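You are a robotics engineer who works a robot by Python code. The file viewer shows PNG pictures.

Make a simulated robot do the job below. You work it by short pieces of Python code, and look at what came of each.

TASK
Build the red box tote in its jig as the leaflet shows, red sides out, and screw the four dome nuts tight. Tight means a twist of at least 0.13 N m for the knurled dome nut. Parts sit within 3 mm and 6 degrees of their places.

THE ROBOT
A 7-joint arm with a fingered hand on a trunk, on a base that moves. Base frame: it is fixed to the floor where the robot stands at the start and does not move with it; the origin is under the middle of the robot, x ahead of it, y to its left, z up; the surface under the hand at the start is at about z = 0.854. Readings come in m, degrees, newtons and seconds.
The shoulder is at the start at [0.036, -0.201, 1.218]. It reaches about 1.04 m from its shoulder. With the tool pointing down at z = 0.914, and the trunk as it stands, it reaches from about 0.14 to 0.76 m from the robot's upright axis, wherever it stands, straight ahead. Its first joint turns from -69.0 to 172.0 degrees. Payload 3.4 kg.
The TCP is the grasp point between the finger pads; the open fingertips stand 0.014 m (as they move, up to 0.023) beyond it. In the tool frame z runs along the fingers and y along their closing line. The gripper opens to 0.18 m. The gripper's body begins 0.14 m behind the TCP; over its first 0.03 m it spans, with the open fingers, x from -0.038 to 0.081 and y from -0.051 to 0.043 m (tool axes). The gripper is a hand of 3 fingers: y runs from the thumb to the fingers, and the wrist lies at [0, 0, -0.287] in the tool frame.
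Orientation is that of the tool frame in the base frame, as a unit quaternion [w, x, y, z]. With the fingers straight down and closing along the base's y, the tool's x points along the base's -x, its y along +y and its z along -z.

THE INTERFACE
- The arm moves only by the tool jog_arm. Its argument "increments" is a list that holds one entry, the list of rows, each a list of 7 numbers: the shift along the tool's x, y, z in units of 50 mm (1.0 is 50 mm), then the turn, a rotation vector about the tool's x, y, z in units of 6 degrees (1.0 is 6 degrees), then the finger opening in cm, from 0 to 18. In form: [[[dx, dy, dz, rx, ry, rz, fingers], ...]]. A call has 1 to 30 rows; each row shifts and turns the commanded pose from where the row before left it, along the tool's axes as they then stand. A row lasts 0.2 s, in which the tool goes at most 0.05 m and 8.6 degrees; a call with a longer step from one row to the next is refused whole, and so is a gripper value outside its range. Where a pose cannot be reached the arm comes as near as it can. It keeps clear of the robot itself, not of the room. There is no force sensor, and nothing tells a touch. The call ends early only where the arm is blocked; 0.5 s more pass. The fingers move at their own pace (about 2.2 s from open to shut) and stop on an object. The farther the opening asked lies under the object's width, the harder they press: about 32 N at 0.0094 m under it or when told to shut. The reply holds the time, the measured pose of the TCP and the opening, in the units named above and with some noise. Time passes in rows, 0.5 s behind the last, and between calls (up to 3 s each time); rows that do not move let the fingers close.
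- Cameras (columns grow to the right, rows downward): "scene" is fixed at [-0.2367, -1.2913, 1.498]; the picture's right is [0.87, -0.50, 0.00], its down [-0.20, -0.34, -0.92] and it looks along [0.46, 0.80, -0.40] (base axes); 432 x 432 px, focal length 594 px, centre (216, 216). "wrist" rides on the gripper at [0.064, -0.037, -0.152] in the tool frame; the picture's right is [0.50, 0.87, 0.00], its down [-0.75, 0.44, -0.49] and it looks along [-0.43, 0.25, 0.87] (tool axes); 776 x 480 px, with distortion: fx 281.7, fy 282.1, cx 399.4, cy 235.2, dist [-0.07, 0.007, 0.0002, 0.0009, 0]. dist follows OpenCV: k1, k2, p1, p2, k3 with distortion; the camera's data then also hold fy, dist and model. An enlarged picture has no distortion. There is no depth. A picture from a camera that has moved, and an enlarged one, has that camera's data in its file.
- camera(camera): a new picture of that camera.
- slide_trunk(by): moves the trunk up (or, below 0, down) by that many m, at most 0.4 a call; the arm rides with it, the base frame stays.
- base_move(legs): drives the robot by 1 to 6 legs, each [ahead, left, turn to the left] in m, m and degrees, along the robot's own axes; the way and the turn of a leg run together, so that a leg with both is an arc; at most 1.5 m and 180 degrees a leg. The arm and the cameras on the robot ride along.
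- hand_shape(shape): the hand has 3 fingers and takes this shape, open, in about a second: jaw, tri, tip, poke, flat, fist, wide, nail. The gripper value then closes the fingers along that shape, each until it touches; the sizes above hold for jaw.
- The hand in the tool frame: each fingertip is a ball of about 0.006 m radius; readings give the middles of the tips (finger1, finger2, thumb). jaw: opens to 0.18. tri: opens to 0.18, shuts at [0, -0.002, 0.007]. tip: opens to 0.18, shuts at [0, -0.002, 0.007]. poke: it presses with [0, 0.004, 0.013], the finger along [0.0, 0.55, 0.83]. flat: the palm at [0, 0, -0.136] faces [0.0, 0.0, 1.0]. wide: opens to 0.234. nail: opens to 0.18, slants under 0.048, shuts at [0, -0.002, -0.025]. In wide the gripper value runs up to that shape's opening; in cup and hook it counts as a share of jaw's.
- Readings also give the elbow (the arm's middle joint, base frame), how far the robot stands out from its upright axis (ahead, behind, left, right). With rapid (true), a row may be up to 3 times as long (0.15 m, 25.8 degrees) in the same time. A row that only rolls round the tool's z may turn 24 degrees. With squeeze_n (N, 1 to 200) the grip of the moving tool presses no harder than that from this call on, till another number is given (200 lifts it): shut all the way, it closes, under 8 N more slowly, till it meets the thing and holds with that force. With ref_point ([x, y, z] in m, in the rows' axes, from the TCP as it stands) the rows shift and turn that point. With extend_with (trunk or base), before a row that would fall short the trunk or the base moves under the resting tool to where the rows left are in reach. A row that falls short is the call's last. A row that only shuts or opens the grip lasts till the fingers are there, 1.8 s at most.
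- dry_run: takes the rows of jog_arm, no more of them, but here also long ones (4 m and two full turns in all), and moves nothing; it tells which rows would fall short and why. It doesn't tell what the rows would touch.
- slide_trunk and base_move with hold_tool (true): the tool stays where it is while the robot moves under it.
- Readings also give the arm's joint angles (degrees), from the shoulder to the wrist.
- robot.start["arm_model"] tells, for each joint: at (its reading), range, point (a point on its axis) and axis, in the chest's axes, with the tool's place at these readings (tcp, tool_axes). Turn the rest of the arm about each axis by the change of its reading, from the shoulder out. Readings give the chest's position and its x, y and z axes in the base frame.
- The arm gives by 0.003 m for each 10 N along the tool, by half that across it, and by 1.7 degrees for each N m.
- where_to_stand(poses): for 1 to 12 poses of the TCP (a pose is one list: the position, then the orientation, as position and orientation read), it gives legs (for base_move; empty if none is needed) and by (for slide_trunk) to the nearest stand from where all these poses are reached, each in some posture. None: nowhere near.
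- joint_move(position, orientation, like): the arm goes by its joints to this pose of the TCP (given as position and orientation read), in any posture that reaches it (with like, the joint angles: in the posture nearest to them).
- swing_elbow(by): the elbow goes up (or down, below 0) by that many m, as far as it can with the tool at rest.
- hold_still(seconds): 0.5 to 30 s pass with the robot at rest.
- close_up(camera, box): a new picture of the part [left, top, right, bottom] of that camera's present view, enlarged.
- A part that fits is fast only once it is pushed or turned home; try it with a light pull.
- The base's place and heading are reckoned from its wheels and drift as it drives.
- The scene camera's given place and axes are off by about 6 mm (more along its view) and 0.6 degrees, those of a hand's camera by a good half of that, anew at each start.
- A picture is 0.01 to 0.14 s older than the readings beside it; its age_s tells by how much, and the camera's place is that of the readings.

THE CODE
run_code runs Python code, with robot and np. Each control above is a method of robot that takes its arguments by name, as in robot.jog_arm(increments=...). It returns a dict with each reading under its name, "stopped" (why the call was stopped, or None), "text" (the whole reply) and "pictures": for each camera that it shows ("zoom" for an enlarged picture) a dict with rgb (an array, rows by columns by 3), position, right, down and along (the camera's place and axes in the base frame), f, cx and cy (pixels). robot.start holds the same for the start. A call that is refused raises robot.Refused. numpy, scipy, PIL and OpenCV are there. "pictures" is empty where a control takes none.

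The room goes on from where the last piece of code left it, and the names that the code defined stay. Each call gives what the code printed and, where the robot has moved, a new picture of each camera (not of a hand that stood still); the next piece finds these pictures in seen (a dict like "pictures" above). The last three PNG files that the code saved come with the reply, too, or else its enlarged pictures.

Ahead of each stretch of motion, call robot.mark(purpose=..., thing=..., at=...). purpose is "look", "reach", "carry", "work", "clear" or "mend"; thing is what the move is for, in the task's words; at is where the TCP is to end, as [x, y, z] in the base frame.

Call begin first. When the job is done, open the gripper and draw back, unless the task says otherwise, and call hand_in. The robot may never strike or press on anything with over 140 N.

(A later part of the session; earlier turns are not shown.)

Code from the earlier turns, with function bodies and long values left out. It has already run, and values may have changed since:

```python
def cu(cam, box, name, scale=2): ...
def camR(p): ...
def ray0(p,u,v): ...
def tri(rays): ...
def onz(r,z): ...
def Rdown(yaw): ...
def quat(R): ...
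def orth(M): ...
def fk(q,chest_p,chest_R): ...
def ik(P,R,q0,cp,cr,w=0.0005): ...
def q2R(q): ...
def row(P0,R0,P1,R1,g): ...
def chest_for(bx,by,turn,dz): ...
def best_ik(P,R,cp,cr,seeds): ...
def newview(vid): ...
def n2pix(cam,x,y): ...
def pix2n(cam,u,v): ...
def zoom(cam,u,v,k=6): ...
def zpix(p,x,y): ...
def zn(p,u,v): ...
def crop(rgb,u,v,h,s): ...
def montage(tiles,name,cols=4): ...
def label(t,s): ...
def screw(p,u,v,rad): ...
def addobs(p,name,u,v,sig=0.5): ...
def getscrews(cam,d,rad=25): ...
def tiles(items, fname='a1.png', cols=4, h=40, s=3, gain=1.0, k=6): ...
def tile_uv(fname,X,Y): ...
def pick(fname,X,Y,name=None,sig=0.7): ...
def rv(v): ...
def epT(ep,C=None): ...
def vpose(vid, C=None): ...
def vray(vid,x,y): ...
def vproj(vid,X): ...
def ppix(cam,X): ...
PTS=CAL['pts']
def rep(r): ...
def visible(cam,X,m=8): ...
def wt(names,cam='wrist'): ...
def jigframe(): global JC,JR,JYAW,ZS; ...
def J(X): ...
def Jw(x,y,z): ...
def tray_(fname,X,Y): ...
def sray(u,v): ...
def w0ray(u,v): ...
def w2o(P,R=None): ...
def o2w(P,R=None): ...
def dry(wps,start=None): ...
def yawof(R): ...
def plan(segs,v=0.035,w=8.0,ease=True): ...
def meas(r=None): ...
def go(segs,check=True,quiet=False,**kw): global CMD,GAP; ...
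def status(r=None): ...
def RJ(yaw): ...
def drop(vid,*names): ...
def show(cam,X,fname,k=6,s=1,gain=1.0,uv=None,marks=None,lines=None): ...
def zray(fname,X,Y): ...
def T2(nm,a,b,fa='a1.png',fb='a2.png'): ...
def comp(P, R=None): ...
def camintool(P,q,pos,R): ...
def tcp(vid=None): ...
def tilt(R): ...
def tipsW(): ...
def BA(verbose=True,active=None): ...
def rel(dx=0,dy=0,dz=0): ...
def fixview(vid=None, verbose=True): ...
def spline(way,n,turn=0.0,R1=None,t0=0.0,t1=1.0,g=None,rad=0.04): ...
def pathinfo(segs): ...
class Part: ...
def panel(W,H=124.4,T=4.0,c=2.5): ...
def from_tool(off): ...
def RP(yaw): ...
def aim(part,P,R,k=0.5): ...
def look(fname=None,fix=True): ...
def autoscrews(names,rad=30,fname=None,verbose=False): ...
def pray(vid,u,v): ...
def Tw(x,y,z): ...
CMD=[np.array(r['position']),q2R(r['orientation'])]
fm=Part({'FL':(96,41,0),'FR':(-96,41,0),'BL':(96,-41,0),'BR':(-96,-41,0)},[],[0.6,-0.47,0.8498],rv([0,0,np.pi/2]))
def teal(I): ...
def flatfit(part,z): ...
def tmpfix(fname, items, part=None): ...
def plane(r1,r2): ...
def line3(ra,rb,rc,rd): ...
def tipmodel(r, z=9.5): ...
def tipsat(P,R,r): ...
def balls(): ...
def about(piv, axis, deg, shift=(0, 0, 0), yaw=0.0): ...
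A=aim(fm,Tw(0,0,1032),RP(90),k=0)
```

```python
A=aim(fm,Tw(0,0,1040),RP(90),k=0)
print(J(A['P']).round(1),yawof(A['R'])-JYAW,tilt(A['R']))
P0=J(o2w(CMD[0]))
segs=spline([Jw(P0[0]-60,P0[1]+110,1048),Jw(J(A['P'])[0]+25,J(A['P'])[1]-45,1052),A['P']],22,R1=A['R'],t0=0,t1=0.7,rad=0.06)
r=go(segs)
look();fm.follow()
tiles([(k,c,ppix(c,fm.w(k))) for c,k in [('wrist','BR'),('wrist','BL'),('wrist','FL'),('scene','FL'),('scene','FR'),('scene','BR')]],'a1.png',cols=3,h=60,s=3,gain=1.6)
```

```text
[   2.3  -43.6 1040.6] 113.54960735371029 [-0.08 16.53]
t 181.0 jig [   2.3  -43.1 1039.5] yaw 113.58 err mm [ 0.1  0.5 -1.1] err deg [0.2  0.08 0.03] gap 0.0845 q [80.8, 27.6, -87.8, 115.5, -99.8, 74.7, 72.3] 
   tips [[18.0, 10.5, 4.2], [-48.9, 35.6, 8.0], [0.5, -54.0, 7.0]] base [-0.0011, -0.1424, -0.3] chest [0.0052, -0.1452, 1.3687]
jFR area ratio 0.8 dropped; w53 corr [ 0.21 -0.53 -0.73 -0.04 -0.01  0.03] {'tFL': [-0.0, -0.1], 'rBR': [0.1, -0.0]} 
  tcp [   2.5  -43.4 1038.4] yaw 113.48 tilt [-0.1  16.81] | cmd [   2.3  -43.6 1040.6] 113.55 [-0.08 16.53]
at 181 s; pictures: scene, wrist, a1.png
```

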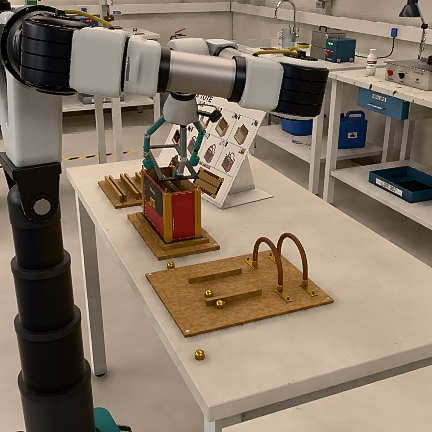

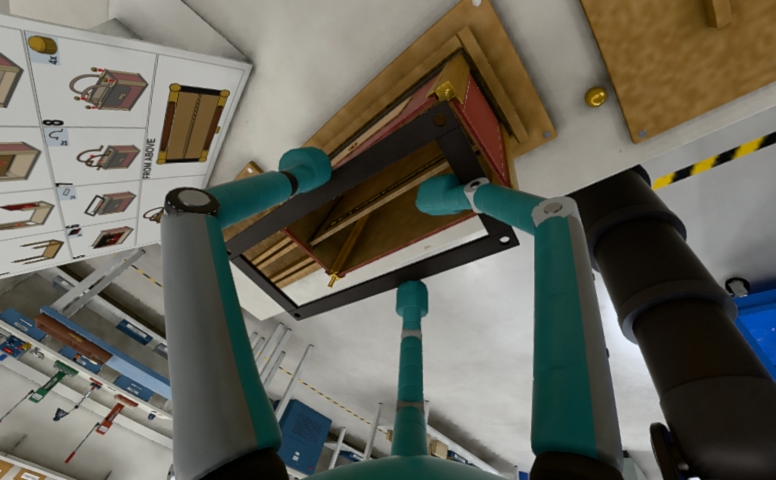

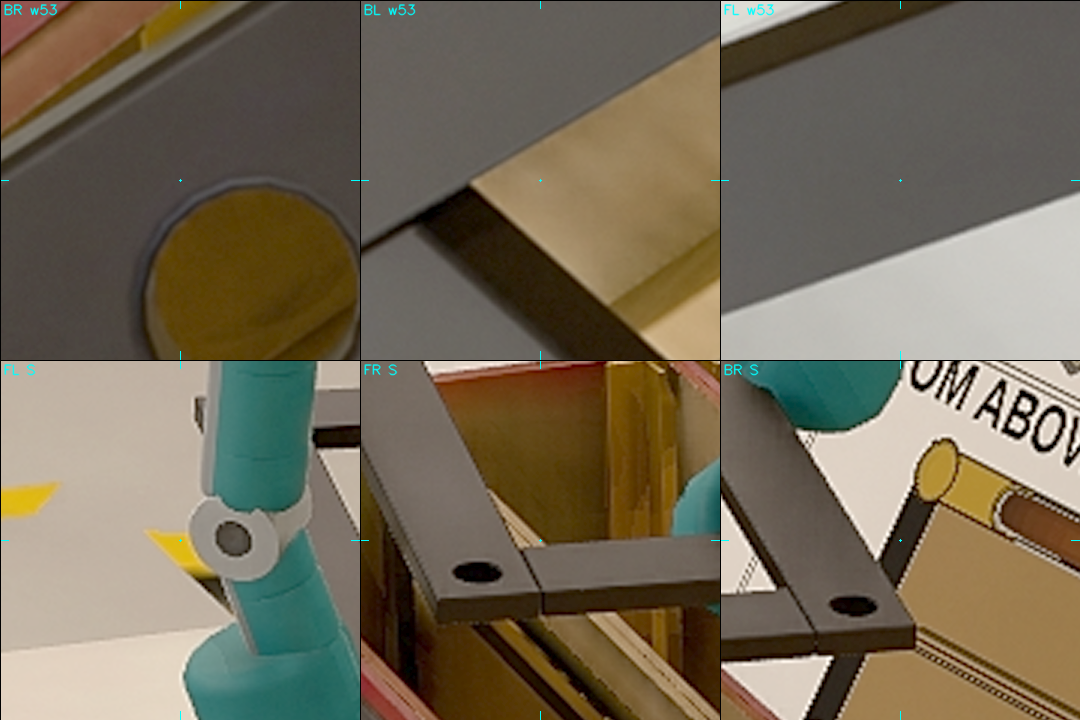

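```python
fm.obs=[]
fm.pick('a1.png',254,296,'BR',1.5);fm.pick('a1.png',470,184,'iBL',3)
fm.pick('a1.png',478,572,'FR');fm.pick('a1.png',854,605,'BR');fm.pick('a1.png',438,601,'oFR');fm.pick('a1.png',916,627,'oBR');fm.pick('a1.png',196,399,'oFL',1.5)
fm.fit(0.01,10)
tiles([(k,c,ppix(c,fm.w(k))) for c,k in [('wrist','BR'),('wrist','BL'),('wrist','FL'),('wrist','FR')]]+wt(['sFL','sFR','sBL','sBR'])+wt(['sFL','sFR','sBL','sBR'],'scene'),'a2.png',cols=4,h=50,s=3,gain=1.6)
print([k for k in PTS])
```

```text
fit [('w53', 'BR', [0.5, 0.9]), ('w53', 'iBL', [-4.5, 0.4]), ('S', 'FR', [0.8, 0.2]), ('S', 'BR', [-0.0, 1.9]), ('S', 'oFR', [0.5, -1.3]), ('S', 'oBR', [1.4, 0.2]), ('S', 'oFL', [-3.0, 7.5])] 
 moved [3.1 5.4 0.2] [ 5.22  1.81 -5.01] sd [0.39 0.15 0.44 0.26 0.26 0.22]
 part at [   3.3    6.4 1038.3] yaw 84.81 tiltY 1.60 tiltX 5.58 {'FL': [-28.8, 105.2, 1048.8], 'FR': [-46.2, -85.1, 1030.7], 'BL': [52.8, 98.0, 1045.8], 'BR': [35.4, -92.3, 1027.7]}
['fBL', 'fFL', 'jBR', 'jFR', 'p1L', 'p1R', 'p2L', 'p2R', 'rFL', 'rFR', 'sBR', 'sFL', 'tBR', 'tFL', 'fBR', 'fFR', 'jFL', 'rBR', 'sBL', 'sFR', 'tBL', 'tFR', 'jBL', 'rBL']
at 181 s; pictures: a2.png
```

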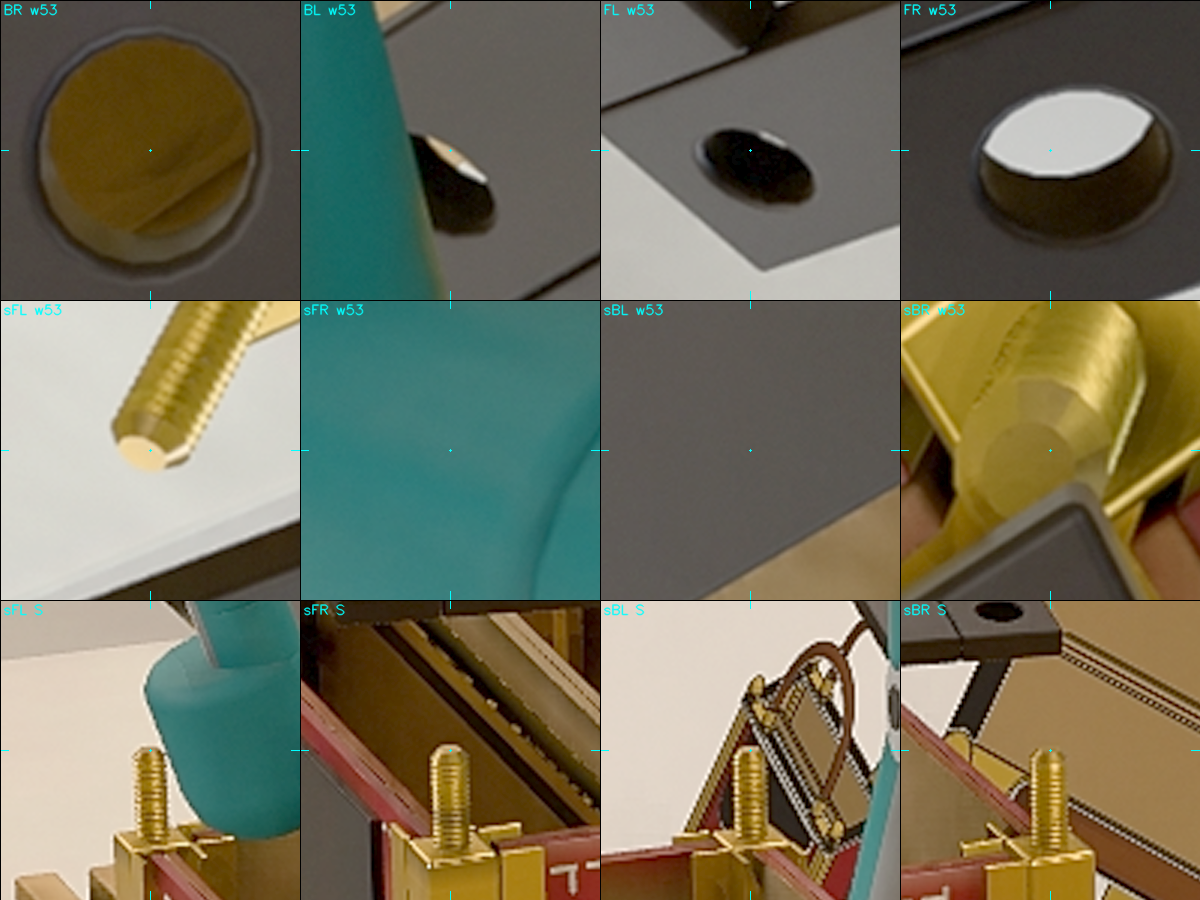

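```python
fm.obs=[o for o in fm.obs if o[0]=='S' and o[1]!='oFL']
tmpfix('a2.png',[(143,453,'sFL'),(1026,463,'sBR')])
fm.pick('a2.png',149,149,'BR');fm.pick('a2.png',759,166,'FL');fm.pick('a2.png',764,270,'oFL');fm.pick('a2.png',1076,165,'FR');fm.pick('a2.png',445,184,'BL',2)
fm.fit(0.01,10);fm.attach()
for b in balls(): print('ball jig',J(b).round(1),'in frame',((b-fm.P)@fm.R*1000).round(1))
for k in ['sFL','sFR','sBL','sBR']: print(k,J(PTS[k]).round(1))
r=robot.camera(camera='wrist');print(r['text'][:900])
```

```text
w53 corr [-0.08 -1.51 -1.26  0.09 -0.01 -0.02] {'tFL': [-0.2, 0.2], 'rBR': [-0.1, 0.4], 'sFL': [0.1, -0.3], 'sBR': [0.5, -0.6]} 
  tcp [   2.4  -44.  1038.1] yaw 113.44 tilt [-0.11 16.93] | cmd [   2.3  -43.6 1040.6] 113.55 [-0.08 16.53]
fit [('S', 'FR', [1.6, -0.5]), ('S', 'BR', [0.9, 0.3]), ('S', 'oFR', [1.4, -1.9]), ('S', 'oBR', [2.4, -1.5]), ('w53', 'BR', [2.3, 1.8]), ('w53', 'FL', [0.6, -0.5]), ('w53', 'oFL', [-0.2, 2.2]), ('w53', 'FR', [-2.5, -1.8]), ('w53', 'BL', [1.1, -2.4])] 
 moved [-0.4 -1.2  0.8] [-0.02 -0.16  0.17] sd [0.07 0.1  0.13 0.05 0.16 0.04]
 part at [   2.9    5.3 1039. ] yaw 84.99 tiltY 1.45 tiltX 5.55 {'FL': [-29.5, 103.9, 1049.5], 'FR': [-46.3, -86.5, 1031.4], 'BL': [52.1, 97.0, 1046.7], 'BR': [35.4, -93.4, 1028.6]}
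ball jig [  -0.5  -61.8 1025.8] in frame [-68.1  -2.8  -6.7]
ball jig [ -49.3  -10.9 1037.7] in frame [-20.7  50.5  -1.1]
ball jig [  52.4  -22.  1035.1] in frame [-23.1 -51.7  -0. ]
sFL [ -41.    96.  1009.1]
sFR [ -41.   -96.  1009.1]
sBL [  41.    96.  1009.2]
sBR [  41.   -96.  1009.2]
taken
at 181 s; pictures: none, as the robot has not moved
```

```python
A=aim(fm,Jw(0,0.3,1019),RP(90),k=0.5)
print(J(A['P']).round(1),yawof(A['R'])-JYAW,tilt(A['R']))
r=go([dict(P=A['P'],R=A['R'],n=5)])
look();fm.follow()
tiles([(k,c,ppix(c,fm.w(k))) for c,k in [('wrist','BR'),('wrist','BL'),('wrist','FL'),('wrist','FR')]]+wt(['sFL','sFR','sBL','sBR'])+[(k,'scene',ppix('scene',fm.w(k)-[0,0,0.004])) for k in ['FL','FR','BL','BR']],'a2.png',cols=4,h=50,s=3,gain=1.6)
```

```text
[   3.6  -48.5 1024.1] 118.23780836708474 [ 0.32 11.42]
t 182.7 jig [   2.9  -48.8 1022.9] yaw 118.21 err mm [-0.7 -0.3 -1.2] err deg [ 0.16  0.1  -0.02] gap 0.0772 q [81.7, 24.4, -90.3, 112.8, -100.1, 78.1, 68.2] 
   tips [[3.1, 0.6, -0.4], [-41.1, 40.6, 6.0], [0.3, -53.3, 5.9]] base [-0.0011, -0.1424, -0.3] chest [0.0052, -0.145, 1.3687]
jFR area ratio 0.81 dropped; w54 corr [ 0.81 -0.72  0.09 -0.05 -0.01  0.03] {'tFL': [0.0, 0.1], 'jBR': [-0.1, -0.2], 'rBR': [0.1, 0.0]} 
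  tcp [   4.3  -49.  1022.2] yaw 118.15 tilt [ 0.28 11.58] | cmd [   3.6  -48.5 1024.1] 118.24 [ 0.32 11.42]
at 183 s; pictures: scene, wrist, a2.png
```

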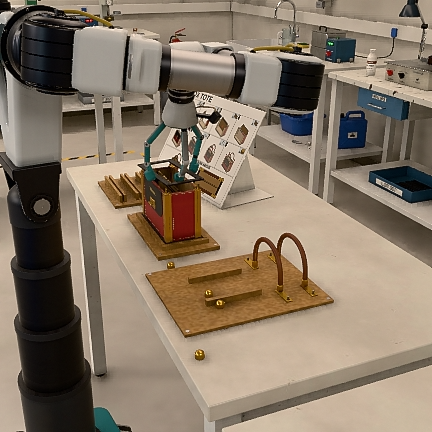

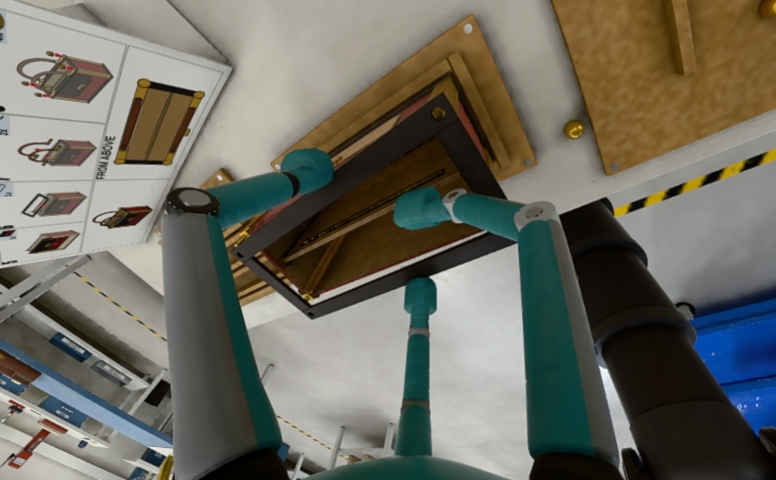

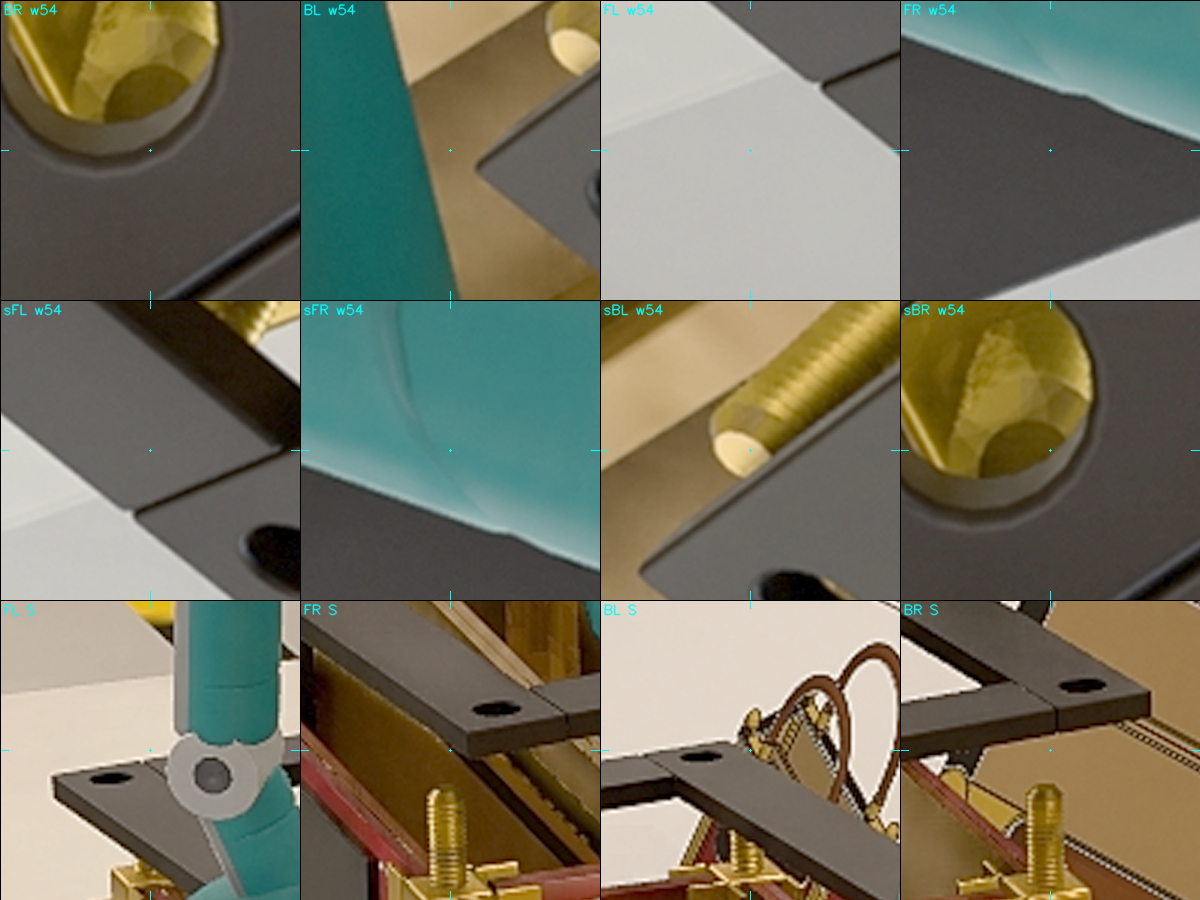

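```python
fm.obs=[]
tmpfix('a2.png',[(743,454,'sBL'),(1025,463,'sBR')])
fm.pick('a2.png',110,778,'FL');fm.pick('a2.png',496,708,'FR');fm.pick('a2.png',701,757,'BL');fm.pick('a2.png',1082,685,'BR')
fm.pick('a2.png',54,777,'oFL');fm.pick('a2.png',467,735,'oFR');fm.pick('a2.png',1150,692,'oBR')
fm.pick('a2.png',477,167,'oBL',1.5);fm.pick('a2.png',108,43,'BR',2);fm.pick('a2.png',134,515,'jFL',1.5)
fm.fit(0.01,10);fm.attach()
for b in balls(): print('ball jig',J(b).round(1),'in frame',((b-fm.P)@fm.R*1000).round(1))
print(fm.Pi*1000)
```

```text
w54 corr [ 0.75 -1.54 -0.34  0.06  0.01  0.01] {'tFL': [0.4, 1.3], 'jBR': [-3.1, -0.5], 'rBR': [0.3, -0.2], 'sBL': [0.5, -0.1], 'sBR': [2.5, -0.7]} 
  tcp [   4.3  -49.5 1022. ] yaw 118.13 tilt [ 0.25 11.69] | cmd [   3.6  -48.5 1024.1] 118.24 [ 0.32 11.42]
fit [('S', 'FL', [0.1, 1.2]), ('S', 'FR', [0.0, 0.6]), ('S', 'BL', [-0.1, 1.0]), ('S', 'BR', [-0.0, 0.4]), ('S', 'oFL', [-2.4, -0.0]), ('S', 'oFR', [-0.3, -0.9]), ('S', 'oBR', [0.9, -0.5]), ('w54', 'oBL', [-0.9, 0.1]), ('w54', 'BR', [0.5, -0.2]), ('w54', 'jFL', [-0.7, 0.3])] 
 moved [-2.2 -4.8 -0.1] [-2.58 -1.21  3.74] sd [0.09 0.15 0.13 0.06 0.14 0.05]
 part at [  -1.5   -4.7 1018.2] yaw 93.68 tiltY -1.27 tiltX -2.59 {'FL': [-48.6, 88.3, 1012.9], 'FR': [-36.3, -103.1, 1021.9], 'BL': [33.2, 93.6, 1014.5], 'BR': [45.5, -97.8, 1023.4]}
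ball jig [   5.2  -52.1 1019.5] in frame [-47.7  -3.6  -1. ]
ball jig [ -50.7  -30.5 1017.2] in frame [-22.5  50.8  -1.1]
ball jig [  51.7  -23.9 1019.1] in frame [-22.6 -51.8  -1.1]
[-40.8658 -14.7868  12.8008]
at 183 s; pictures: none, as the robot has not moved
```

```python
Rt=rv(JR@np.array([np.radians(2.0),0,0]))@rv([0,0,np.radians(-1.0)])@RP(90)
A=aim(fm,Jw(0,0.5,1020),Rt,k=0.7)
print(J(A['P']).round(1),yawof(A['R'])-JYAW,tilt(A['R']))
r=go([dict(P=A['P'],R=A['R'],n=4,g=7.2),dict(n=4,g=7.2)])
look();fm.follow()
def ftiles(fname='a2.png'):
    tiles([(k,c,ppix(c,fm.w(k))) for c,k in [('wrist','BR'),('wrist','BL'),('wrist','FL'),('wrist','FR')]]+wt(['sFL','sFR','sBL','sBR'])+[(k,'scene',ppix('scene',fm.w(k)-[0,0,0.004])) for k in ['FL','FR','BL','BR']],fname,cols=4,h=50,s=3,gain=1.6)
ftiles()
```

```text
[   1.7  -44.1 1021.5] 113.7207117152415 [ 0.22 15.99]
t 184.9 jig [   0.1  -44.  1020.7] yaw 114.12 err mm [-1.6  0.1 -0.8] err deg [ 0.05 -0.15  0.35] gap 0.0794 q [79.6, 27.1, -89.2, 115.0, -102.2, 74.3, 72.1] 
   tips [[5.1, 2.8, -1.2], [-45.5, 38.1, 7.2], [-0.5, -52.0, 6.9]] base [-0.0011, -0.1424, -0.3] chest [0.0052, -0.1451, 1.3687]
jFR area ratio 0.82 dropped; rFL area ratio 0.48 dropped; w55 corr [ 0.36 -0.61 -0.12 -0.02 -0.02  0.02] {'tFL': [0.0, -0.1]} 
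  tcp [   2.4  -44.8 1019.4] yaw 114.06 tilt [ 0.39 16.08] | cmd [   1.7  -44.1 1021.5] 113.72 [ 0.22 15.99]
at 185 s; pictures: scene, wrist, a2.png
```

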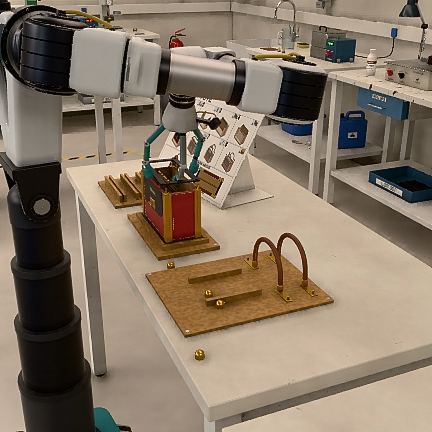

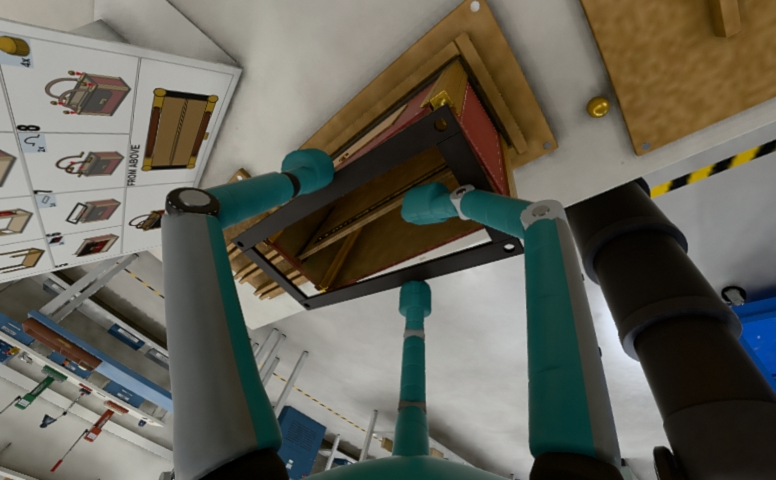

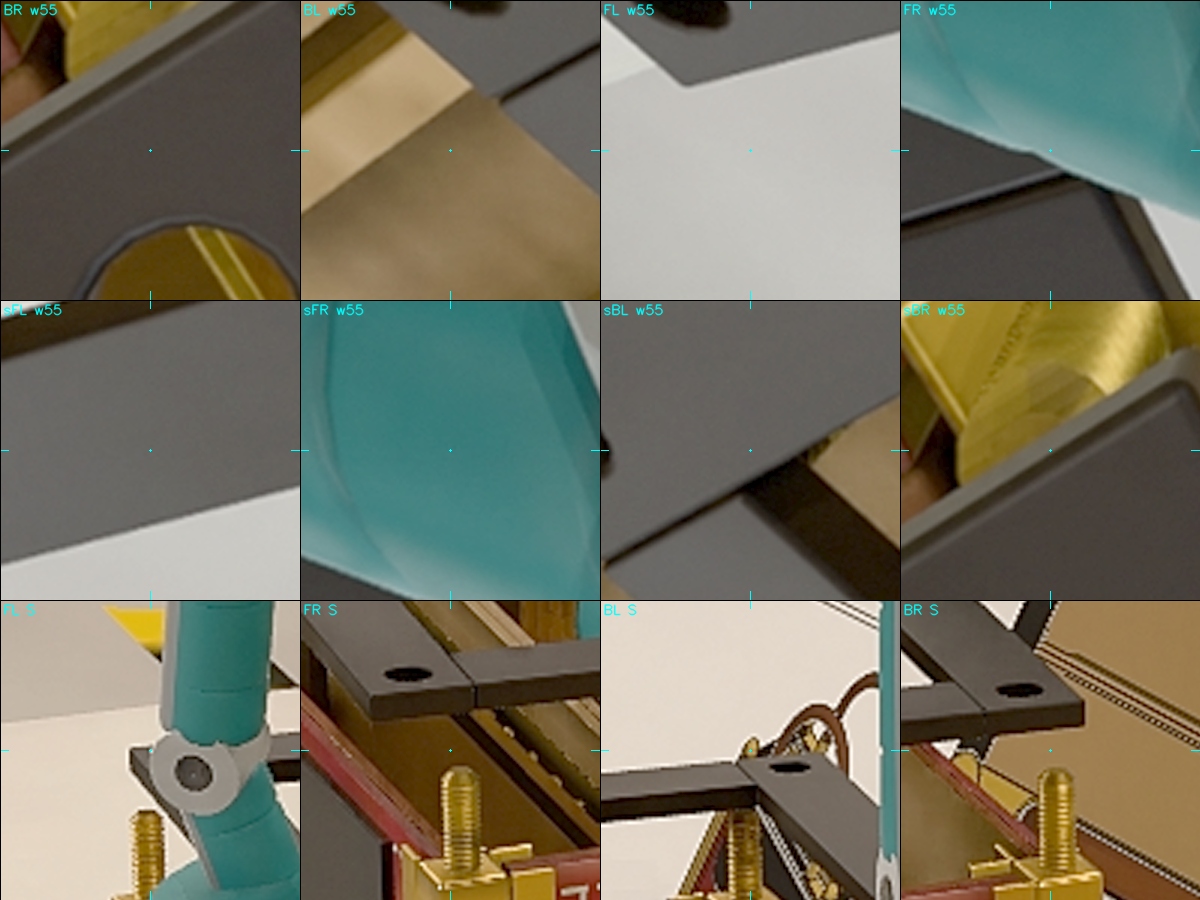

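```python
fm.obs=[]
fm.pick('a2.png',408,674,'FR');fm.pick('a2.png',790,767,'BL');fm.pick('a2.png',1020,690,'BR')
fm.pick('a2.png',131,749,'oFL');fm.pick('a2.png',371,700,'oFR');fm.pick('a2.png',1083,705,'oBR')
fm.pick('a2.png',687,86,'oFL',1.5);fm.pick('a2.png',499,103,'jBL',1.5)
fm.fit(0.01,10)
tiles([(k,c,ppix(c,fm.w(k))) for c,k in [('wrist','BR'),('wrist','BL'),('wrist','FL'),('wrist','FR')]],'a1.png',cols=4,h=50,s=3,gain=1.6)
for b in balls(): print('ball jig',J(b).round(1),'in frame',((b-fm.P)@fm.R*1000).round(1))
p=show('scene',Jw(0,0,1015),'a3.png',k=5,s=2,gain=1.3)
```

```text
fit [('S', 'FR', [-0.1, 1.2]), ('S', 'BL', [0.3, 0.7]), ('S', 'BR', [-0.0, 0.9]), ('S', 'oFL', [-1.5, 0.1]), ('S', 'oFR', [-1.0, -0.6]), ('S', 'oBR', [1.4, -1.4]), ('w55', 'oFL', [0.7, 0.8]), ('w55', 'jBL', [-1.3, -0.9])] 
 moved [ 1.1  2.  -1.2] [-3.64  0.47 -3.1 ] sd [0.18 0.5  0.25 0.07 0.16 0.09]
 part at [   1.1    2.5 1018.2] yaw 86.26 tiltY 0.17 tiltX -1.74 {'FL': [-33.6, 100.9, 1015.3], 'FR': [-46.1, -90.6, 1021.1], 'BL': [48.2, 95.5, 1015.2], 'BR': [35.7, -96.0, 1021.0]}
ball jig [   1.9  -50.1 1016.8] in frame [-52.3  -4.2  -3. ]
ball jig [ -50.5  -16.3 1017.5] in frame [-22.1  50.2  -1.4]
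ball jig [  50.1  -22.2 1016.8] in frame [-21.4 -50.5  -2. ]
at 185 s; pictures: a1.png, a3.png
```

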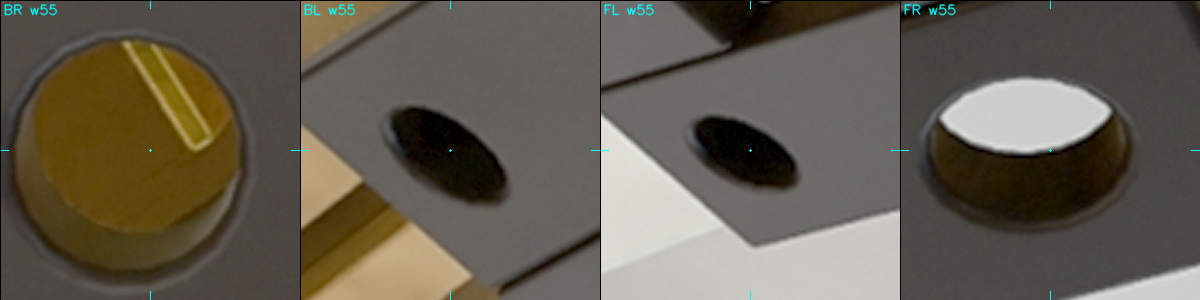

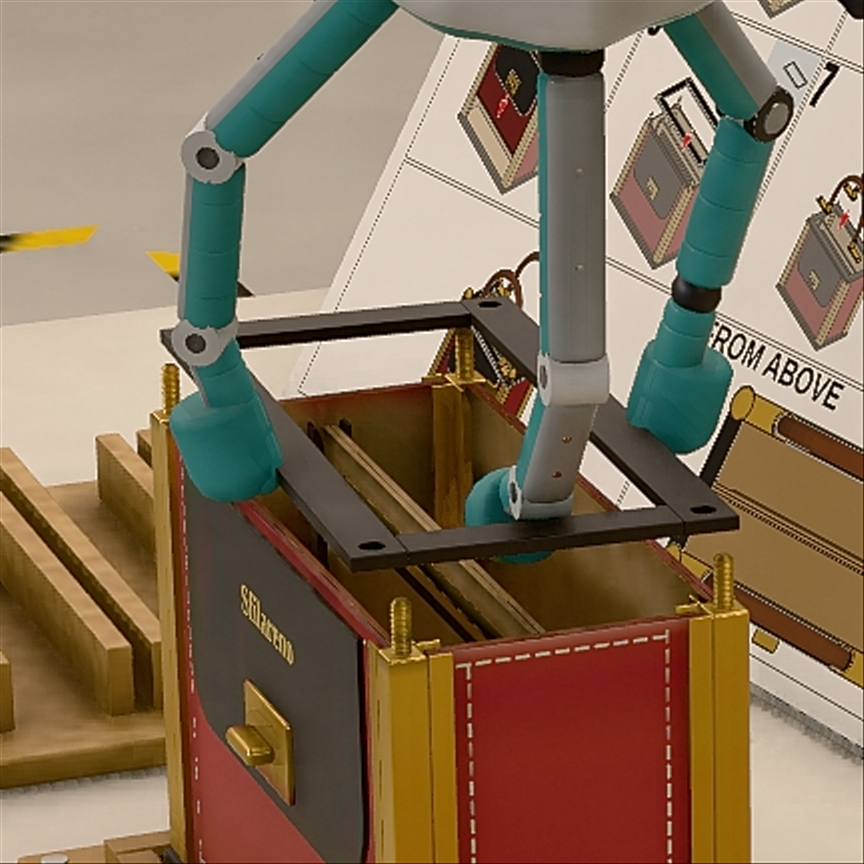

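```python
fm.pick('a1.png',128,156,'BR');fm.pick('a1.png',447,155,'BL');fm.pick('a1.png',745,152,'FL');fm.pick('a1.png',1028,153,'FR')
fm.fit(0.01,10);fm.attach()
A=aim(fm,Jw(0,0.3,1016.5),rv(JR@np.array([np.radians(-0.3),0,0]))@RP(90),k=0.7)
print(J(A['P']).round(1),yawof(A['R'])-JYAW,tilt(A['R']))
r=go([dict(P=A['P'],R=A['R'],n=4)])
look();fm.follow();ftiles()
```

```text
fit [('S', 'FR', [-0.3, 0.8]), ('S', 'BL', [-0.4, 0.8]), ('S', 'BR', [-0.4, 0.8]), ('S', 'oFL', [-2.1, -0.1]), ('S', 'oFR', [-1.2, -1.0]), ('S', 'oBR', [1.0, -1.4]), ('w55', 'oFL', [-0.4, 1.2]), ('w55', 'jBL', [-1.9, -0.4]), ('w55', 'BR', [-0.5, 0.5]), ('w55', 'BL', [0.1, -1.0]), ('w55', 'FL', [-0.0, -0.1]), ('w55', 'FR', [1.0, -0.8])] 
 moved [ 0.   0.6 -0.2] [0.01 0.08 0.05] sd [0.05 0.07 0.09 0.05 0.09 0.03]
 part at [   1.1    3.1 1018. ] yaw 86.31 tiltY 0.25 tiltX -1.73 {'FL': [-33.6, 101.5, 1015.2], 'FR': [-46.0, -90.0, 1021.0], 'BL': [48.2, 96.2, 1015.0], 'BR': [35.9, -95.3, 1020.8]}
[   3.9  -46.9 1018.2] 117.72613523292692 [-0.63 17.39]
t 186.4 jig [   2.5  -46.8 1015.6] yaw 117.71 err mm [-1.4  0.1 -2.6] err deg [-0.1   0.06  0.01] gap 0.0786 q [78.7, 28.7, -89.2, 114.9, -101.7, 72.5, 66.7] 
   tips [[3.2, 2.0, -0.5], [-46.3, 39.8, 6.8], [-0.5, -52.0, 6.9]] base [-0.0011, -0.1424, -0.3] chest [0.0051, -0.1452, 1.3687]
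jFR area ratio 0.82 dropped; rFL area ratio 0.37 dropped; w56 corr [ 0.71 -0.66 -0.98 -0.01 -0.06 -0.01] {'tFL': [-0.1, -0.2], 'jBR': [0.2, 0.0], 'rBR': [-0.1, -0.0]} 
  tcp [   4.6  -47.  1015.9] yaw 117.64 tilt [-0.48 17.24] | cmd [   3.9  -46.9 1018.2] 117.73 [-0.63 17.39]
at 186 s; pictures: scene, wrist, a2.png
```

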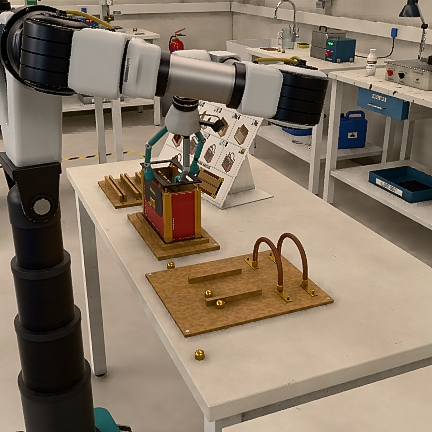

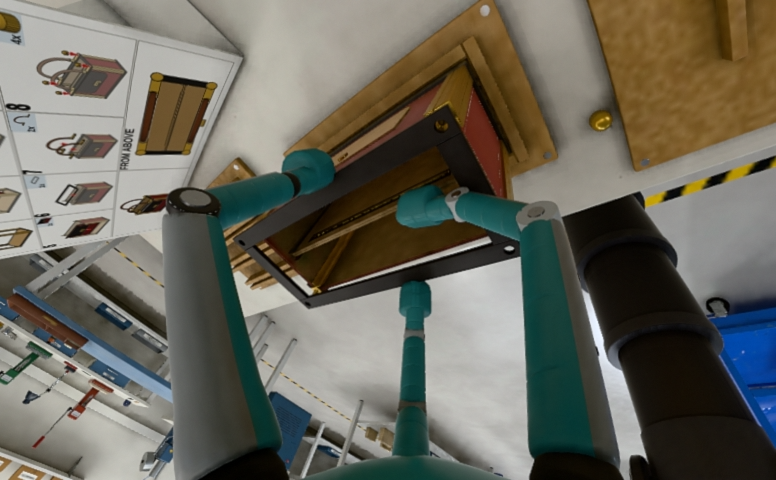

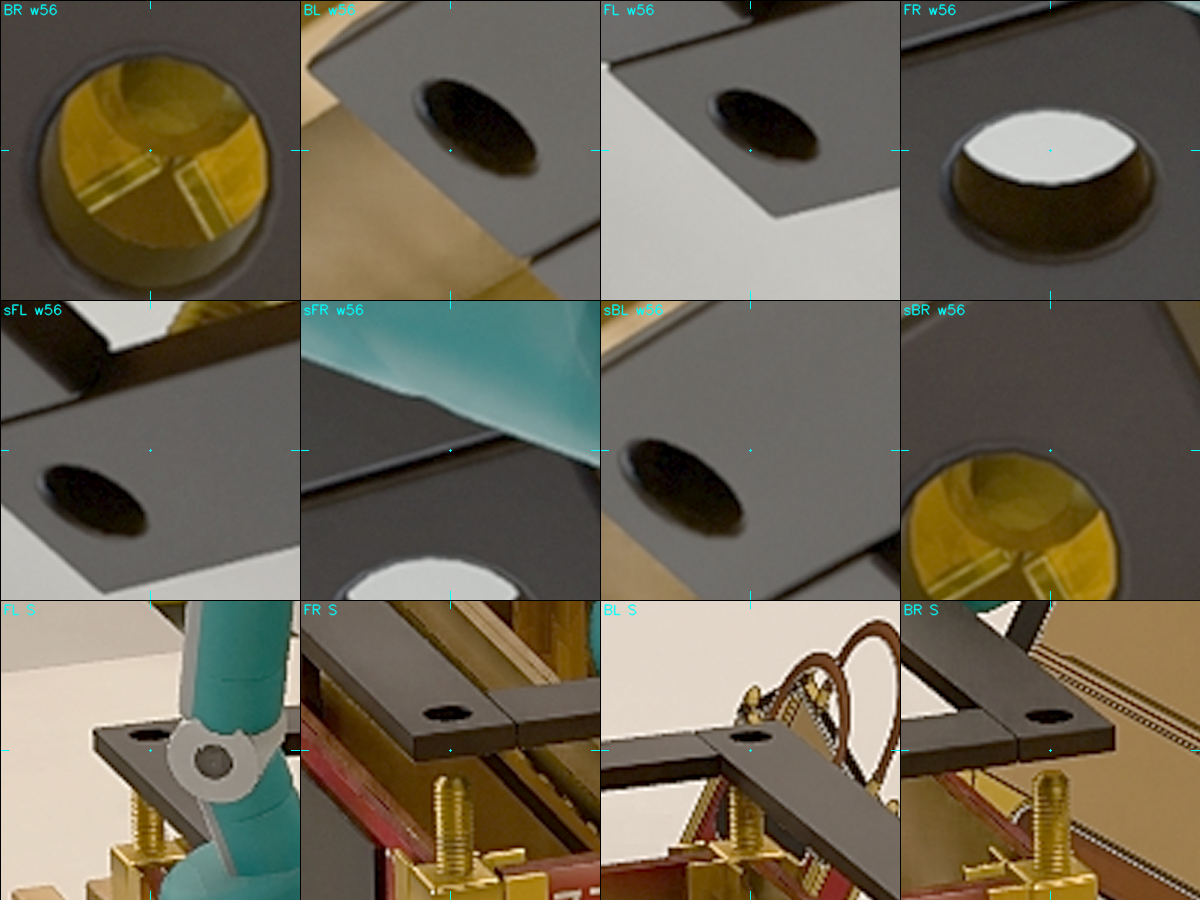

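```python
fm.obs=[]
tmpfix('a2.png',[(1020,494,'sBR')])
fm.pick('a2.png',155,172,'BR');fm.pick('a2.png',478,128,'BL');fm.pick('a2.png',765,125,'FL');fm.pick('a2.png',1051,183,'FR')
fm.pick('a2.png',150,735,'FL');fm.pick('a2.png',447,713,'FR');fm.pick('a2.png',751,736,'BL');fm.pick('a2.png',1050,716,'BR')
fm.fit(0.01,10);fm.attach()
# studs as the scene camera sees them
for k,(X,Y) in {'sFR':(452,777),'sBR':(1050,773)}.items():
    n,p,u,v=tile_uv('a2.png',X,Y);rr=vray(p['vid'],*zn(p,u,v));S=PTS[k];d=np.cross(rr[1],[0,0,1.]);d/=np.linalg.norm(d)
    print(k,'sideways off mm',np.dot(rr[0]-S,d)*1000)
for b in balls(): print('ball jig',J(b).round(1),'in frame',((b-fm.P)@fm.R*1000).round(1))
```

```text
w56 corr [ 1.51 -2.06 -1.94  0.23  0.13 -0.03] {'tFL': [0.5, 1.4], 'jBR': [-3.0, 0.1], 'rBR': [0.3, -0.3], 'sBR': [3.2, -2.0]} 
  tcp [   5.1  -47.7 1015.5] yaw 117.59 tilt [-0.68 17.45] | cmd [   3.9  -46.9 1018.2] 117.73 [-0.63 17.39]
fit [('w56', 'BR', [-1.0, 1.2]), ('w56', 'BL', [-0.2, -0.5]), ('w56', 'FL', [0.3, 0.6]), ('w56', 'FR', [1.1, 0.1]), ('S', 'FL', [1.4, -0.5]), ('S', 'FR', [1.8, 1.5]), ('S', 'BL', [1.4, 0.6]), ('S', 'BR', [1.1, 2.0])] 
 moved [ 0.3 -0.8 -0.5] [-0.66  0.33 -0.1 ] sd [0.06 0.08 0.11 0.06 0.1  0.03]
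 part at [   0.7    0.  1015. ] yaw 89.62 tiltY 0.39 tiltX -1.19 {'FL': [-39.7, 96.3, 1013.3], 'FR': [-41.0, -95.7, 1017.3], 'BL': [42.3, 95.7, 1012.7], 'BR': [41.0, -96.2, 1016.7]}
sFR sideways off mm -0.2252278316507079
sBR sideways off mm -0.3133615513590365
ball jig [   4.7  -50.8 1012.7] in frame [-50.7  -4.4  -3.3]
ball jig [ -51.3  -22.6 1014.7] in frame [-22.9  51.8  -1.1]
ball jig [  51.3  -22.3 1013.4] in frame [-22.  -50.8  -1.7]
at 186 s; pictures: none, as the robot has not moved
```

```python
Pa,Ra=tcp();Pw,Rw=o2w(*CMD)
A=aim(fm,Jw(0,0.5,1013.5),rv(JR@np.array([np.radians(-0.3),0,0]))@RP(90),k=1.0)
print(J(A['P']).round(1),yawof(A['R'])-JYAW,tilt(A['R']))
r=go([dict(P=A['P'],R=A['R'],n=2),dict(P=A['P']-[0,0,0.006],n=3,ease=False),dict(P=A['P']-[0,0,0.0125],n=2,ease=False)])
look();fm.follow();ftiles()
```

```text
[   3.5  -46.4 1016. ] 118.33445526355491 [-0.39 18.23]
t 188.4 jig [   1.7  -45.8 1002.7] yaw 118.31 err mm [-1.8  0.6 -0.8] err deg [-0.11  0.05  0.  ] gap 0.0787 q [77.2, 29.2, -89.8, 115.0, -103.5, 70.9, 66.0] 
   tips [[2.3, 2.5, -2.2], [-46.1, 37.9, 7.1], [-0.5, -52.0, 6.9]] base [-0.0011, -0.1424, -0.3] chest [0.0054, -0.1453, 1.3687]
jFR area ratio 0.81 dropped; rFL area ratio 0.28 dropped; w57 corr [ 1.93 -0.38  1.11  0.01 -0.05 -0.08] {'tFL': [0.1, 0.0], 'rBR': [-0.3, -0.2]} 
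  tcp [   3.7  -46.7 1001.9] yaw 118.27 tilt [-0.44 18.1 ] | cmd [   3.5  -46.4 1003.5] 118.33 [-0.39 18.23]
at 188 s; pictures: scene, wrist, a2.png
```

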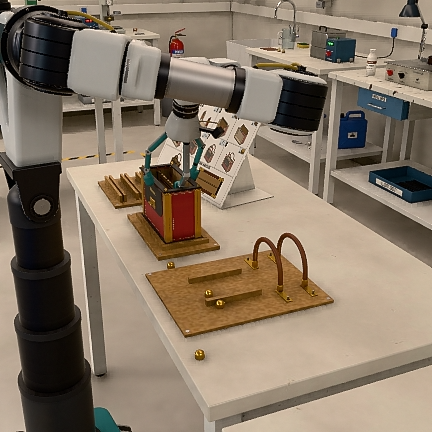

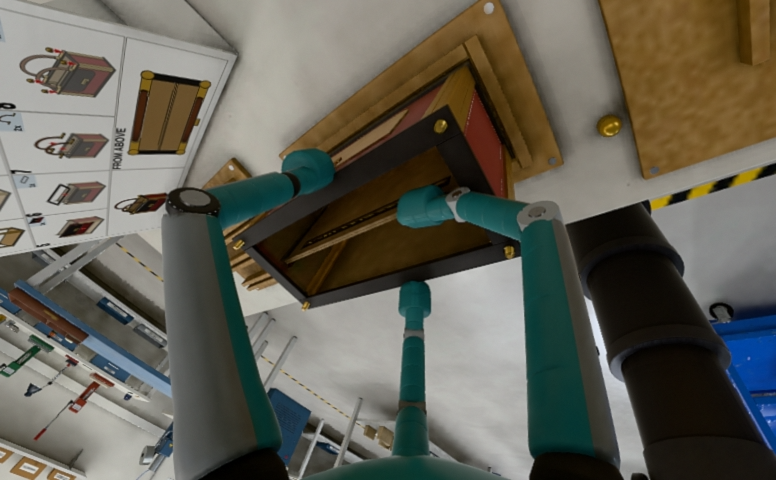

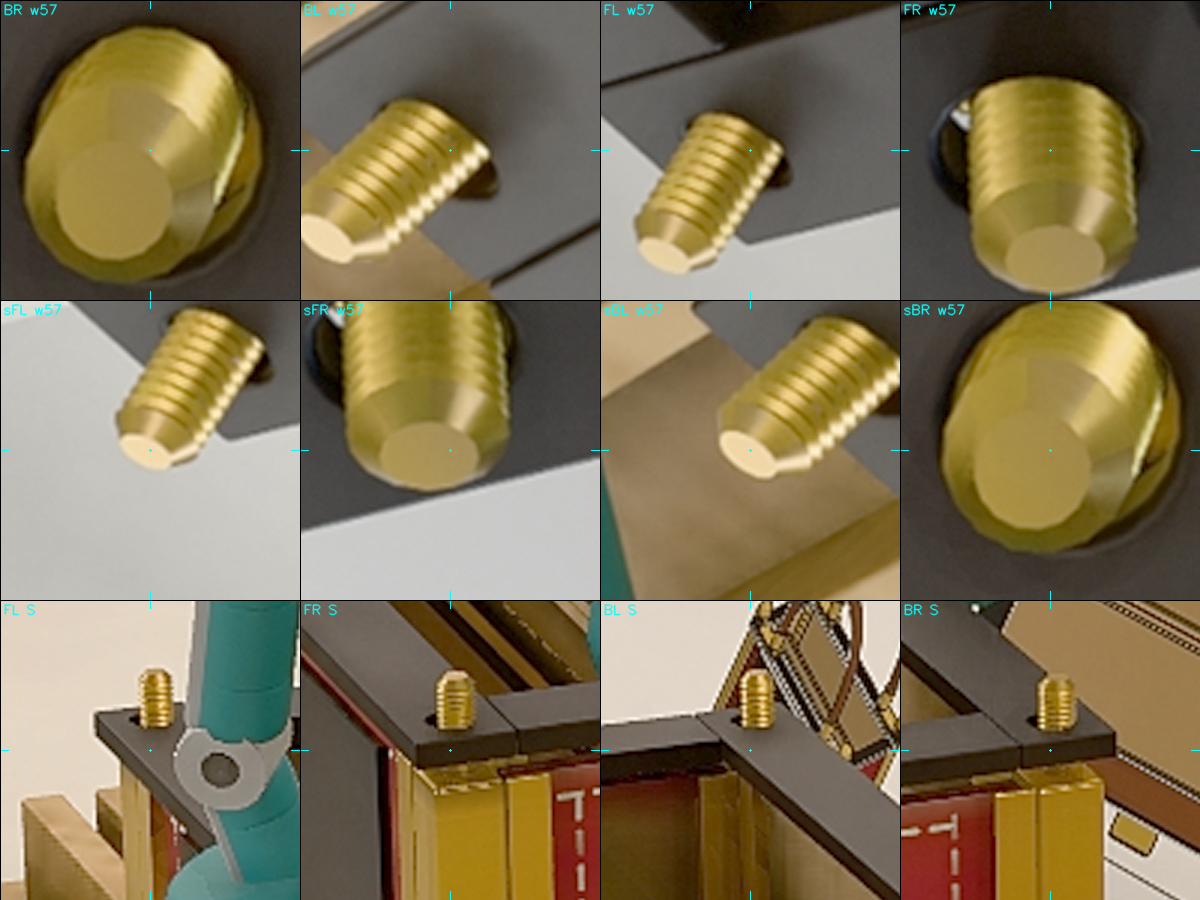

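```python
for k,(X,Y) in {'sFL':(146,452),'sFR':(429,455),'sBL':(748,453),'sBR':(1032,470)}.items():
    n,p,u,v=tile_uv('a2.png',X,Y);rr=vray(p['vid'],*zn(p,u,v));print(k,J(onz(rr,PTS[k][2])).round(2))
B=balls();print([J(b).round(1) for b in B])
print(J(PTS['p1L']).round(1),J(PTS['p1R']).round(1),J(PTS['p2L']).round(1),J(PTS['p2R']).round(1))
show('scene',Jw(140,-330,900),'a1.png',k=4.5,s=2,gain=1.2)
show('wrist',None,'a3.png',k=3.5,s=1.5,uv=(110,135))
```

```text
sFL [ -41.04   96.41 1009.1 ]
sFR [ -40.99  -95.34 1009.14]
sBL [  40.9    96.33 1009.17]
sBR [  40.8   -95.34 1009.17]
[array([   2.5,  -49.7, 1000.8]), array([ -51.1,  -21.2, 1000.9]), array([  49.7,  -20.9, 1000.4])]
[ 110.1 -233.9  863.9] [ 110.1 -425.9  863.9] [ 170.1 -233.9  863.9] [ 170.1 -425.9  863.9]
at 188 s; pictures: a1.png, a3.png
```

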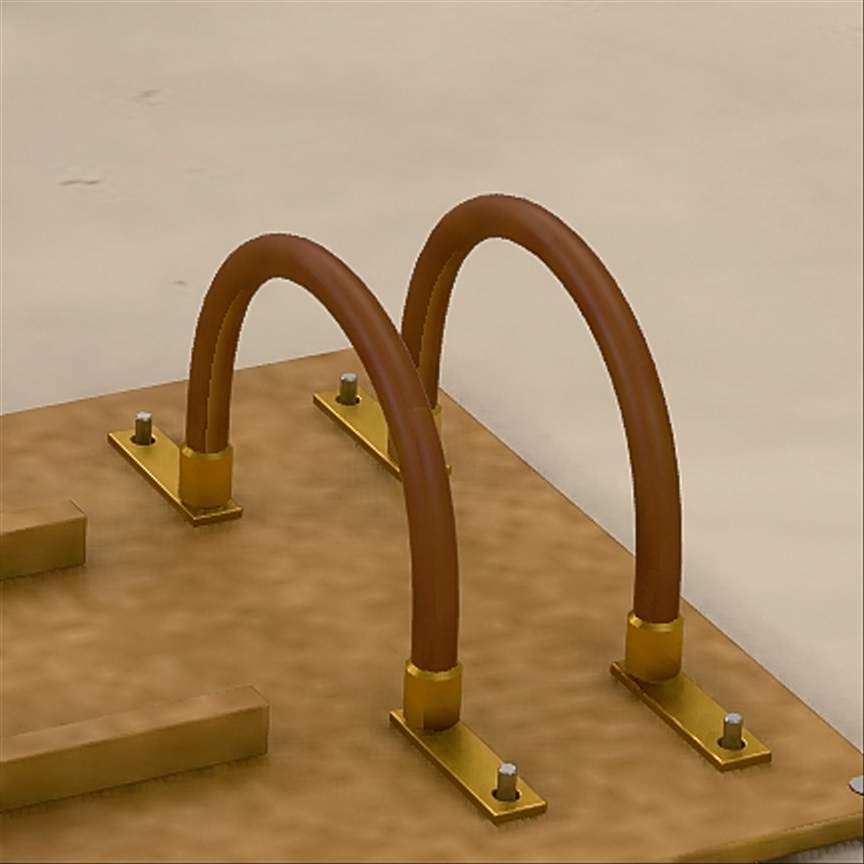

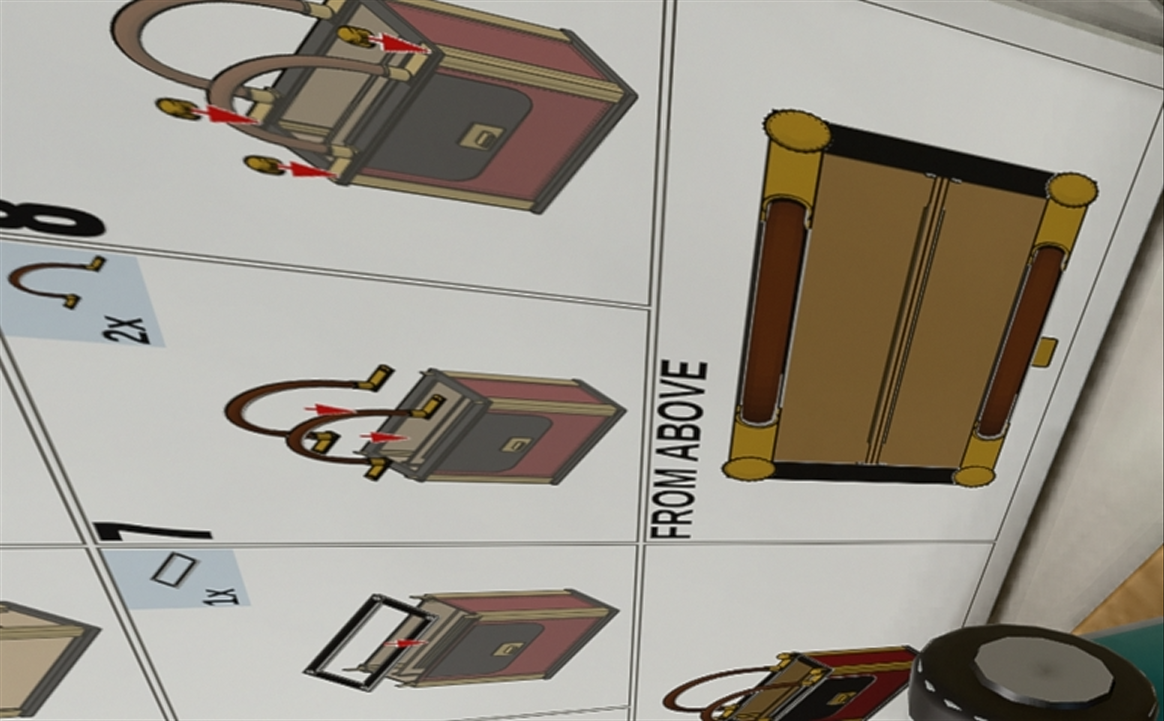

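```python
for k,xy in {'sFL':(-41.0,96.5),'sFR':(-41.0,-95.4),'sBL':(40.9,96.5),'sBR':(40.9,-95.4)}.items(): PTS[k]=Jw(xy[0],xy[1],1009.1)
piv=(B[1]+B[2])/2+(o2w(CMD[0])-tcp()[0])
ax=JR@np.array([1.,0,0])
segs=[dict(about(piv,ax,-d,shift=(0,0,-s)),n=1,ease=False) for d,s in [(2,1.5),(8,2.6),(15.5,2.6),(23,2.6),(28,2.6)]]
r=go(segs,quiet=True)
robot.mark(purpose='clear',thing='top frame',at=w2o(rel(0,0,40)).tolist())
r=go([dict(n=1,g=12.0),dict(P=rel(0,0,6),n=1,g=12.0),dict(P=rel(3,-8,40),n=3,g=12.0)])
look()
tiles([(k,'scene',ppix('scene',PTS[k]-[0,0,0.012])) for k in ['sFL','sFR','sBL','sBR']],'a2.png',cols=4,h=50,s=3,gain=1.5)
```

```text
t 192.8 jig [   5.4  -50.3 1052.1] yaw 117.14 err mm [-1.1  0.6 -0.7] err deg [ 0.17 -0.05 -0.2 ] gap 0.1194 q [88.4, 8.8, -93.2, 98.5, -90.9, 96.2, 70.1] 
   tips [[57.6, 32.6, 6.5], [-58.4, 33.5, 7.1], [0.1, -65.0, 7.2]] base [-0.0011, -0.1424, -0.3] chest [0.0044, -0.144, 1.3698]
jFR area ratio 0.8 dropped; w58 corr [ 1.22  0.79 -0.45 -0.03 -0.06  0.06] {'tFR': [0.2, 0.1], 'jBR': [-0.5, 0.1], 'rFR': [0.3, -0.5], 'rBL': [-0.1, 0.2]} 
  tcp [   6.8  -49.6 1051.4] yaw 117.21 tilt [-0.33 -9.38] | cmd [   6.5  -50.9 1052.8] 117.35 [-0.39 -9.41]
at 193 s; pictures: scene, wrist, a2.png
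```

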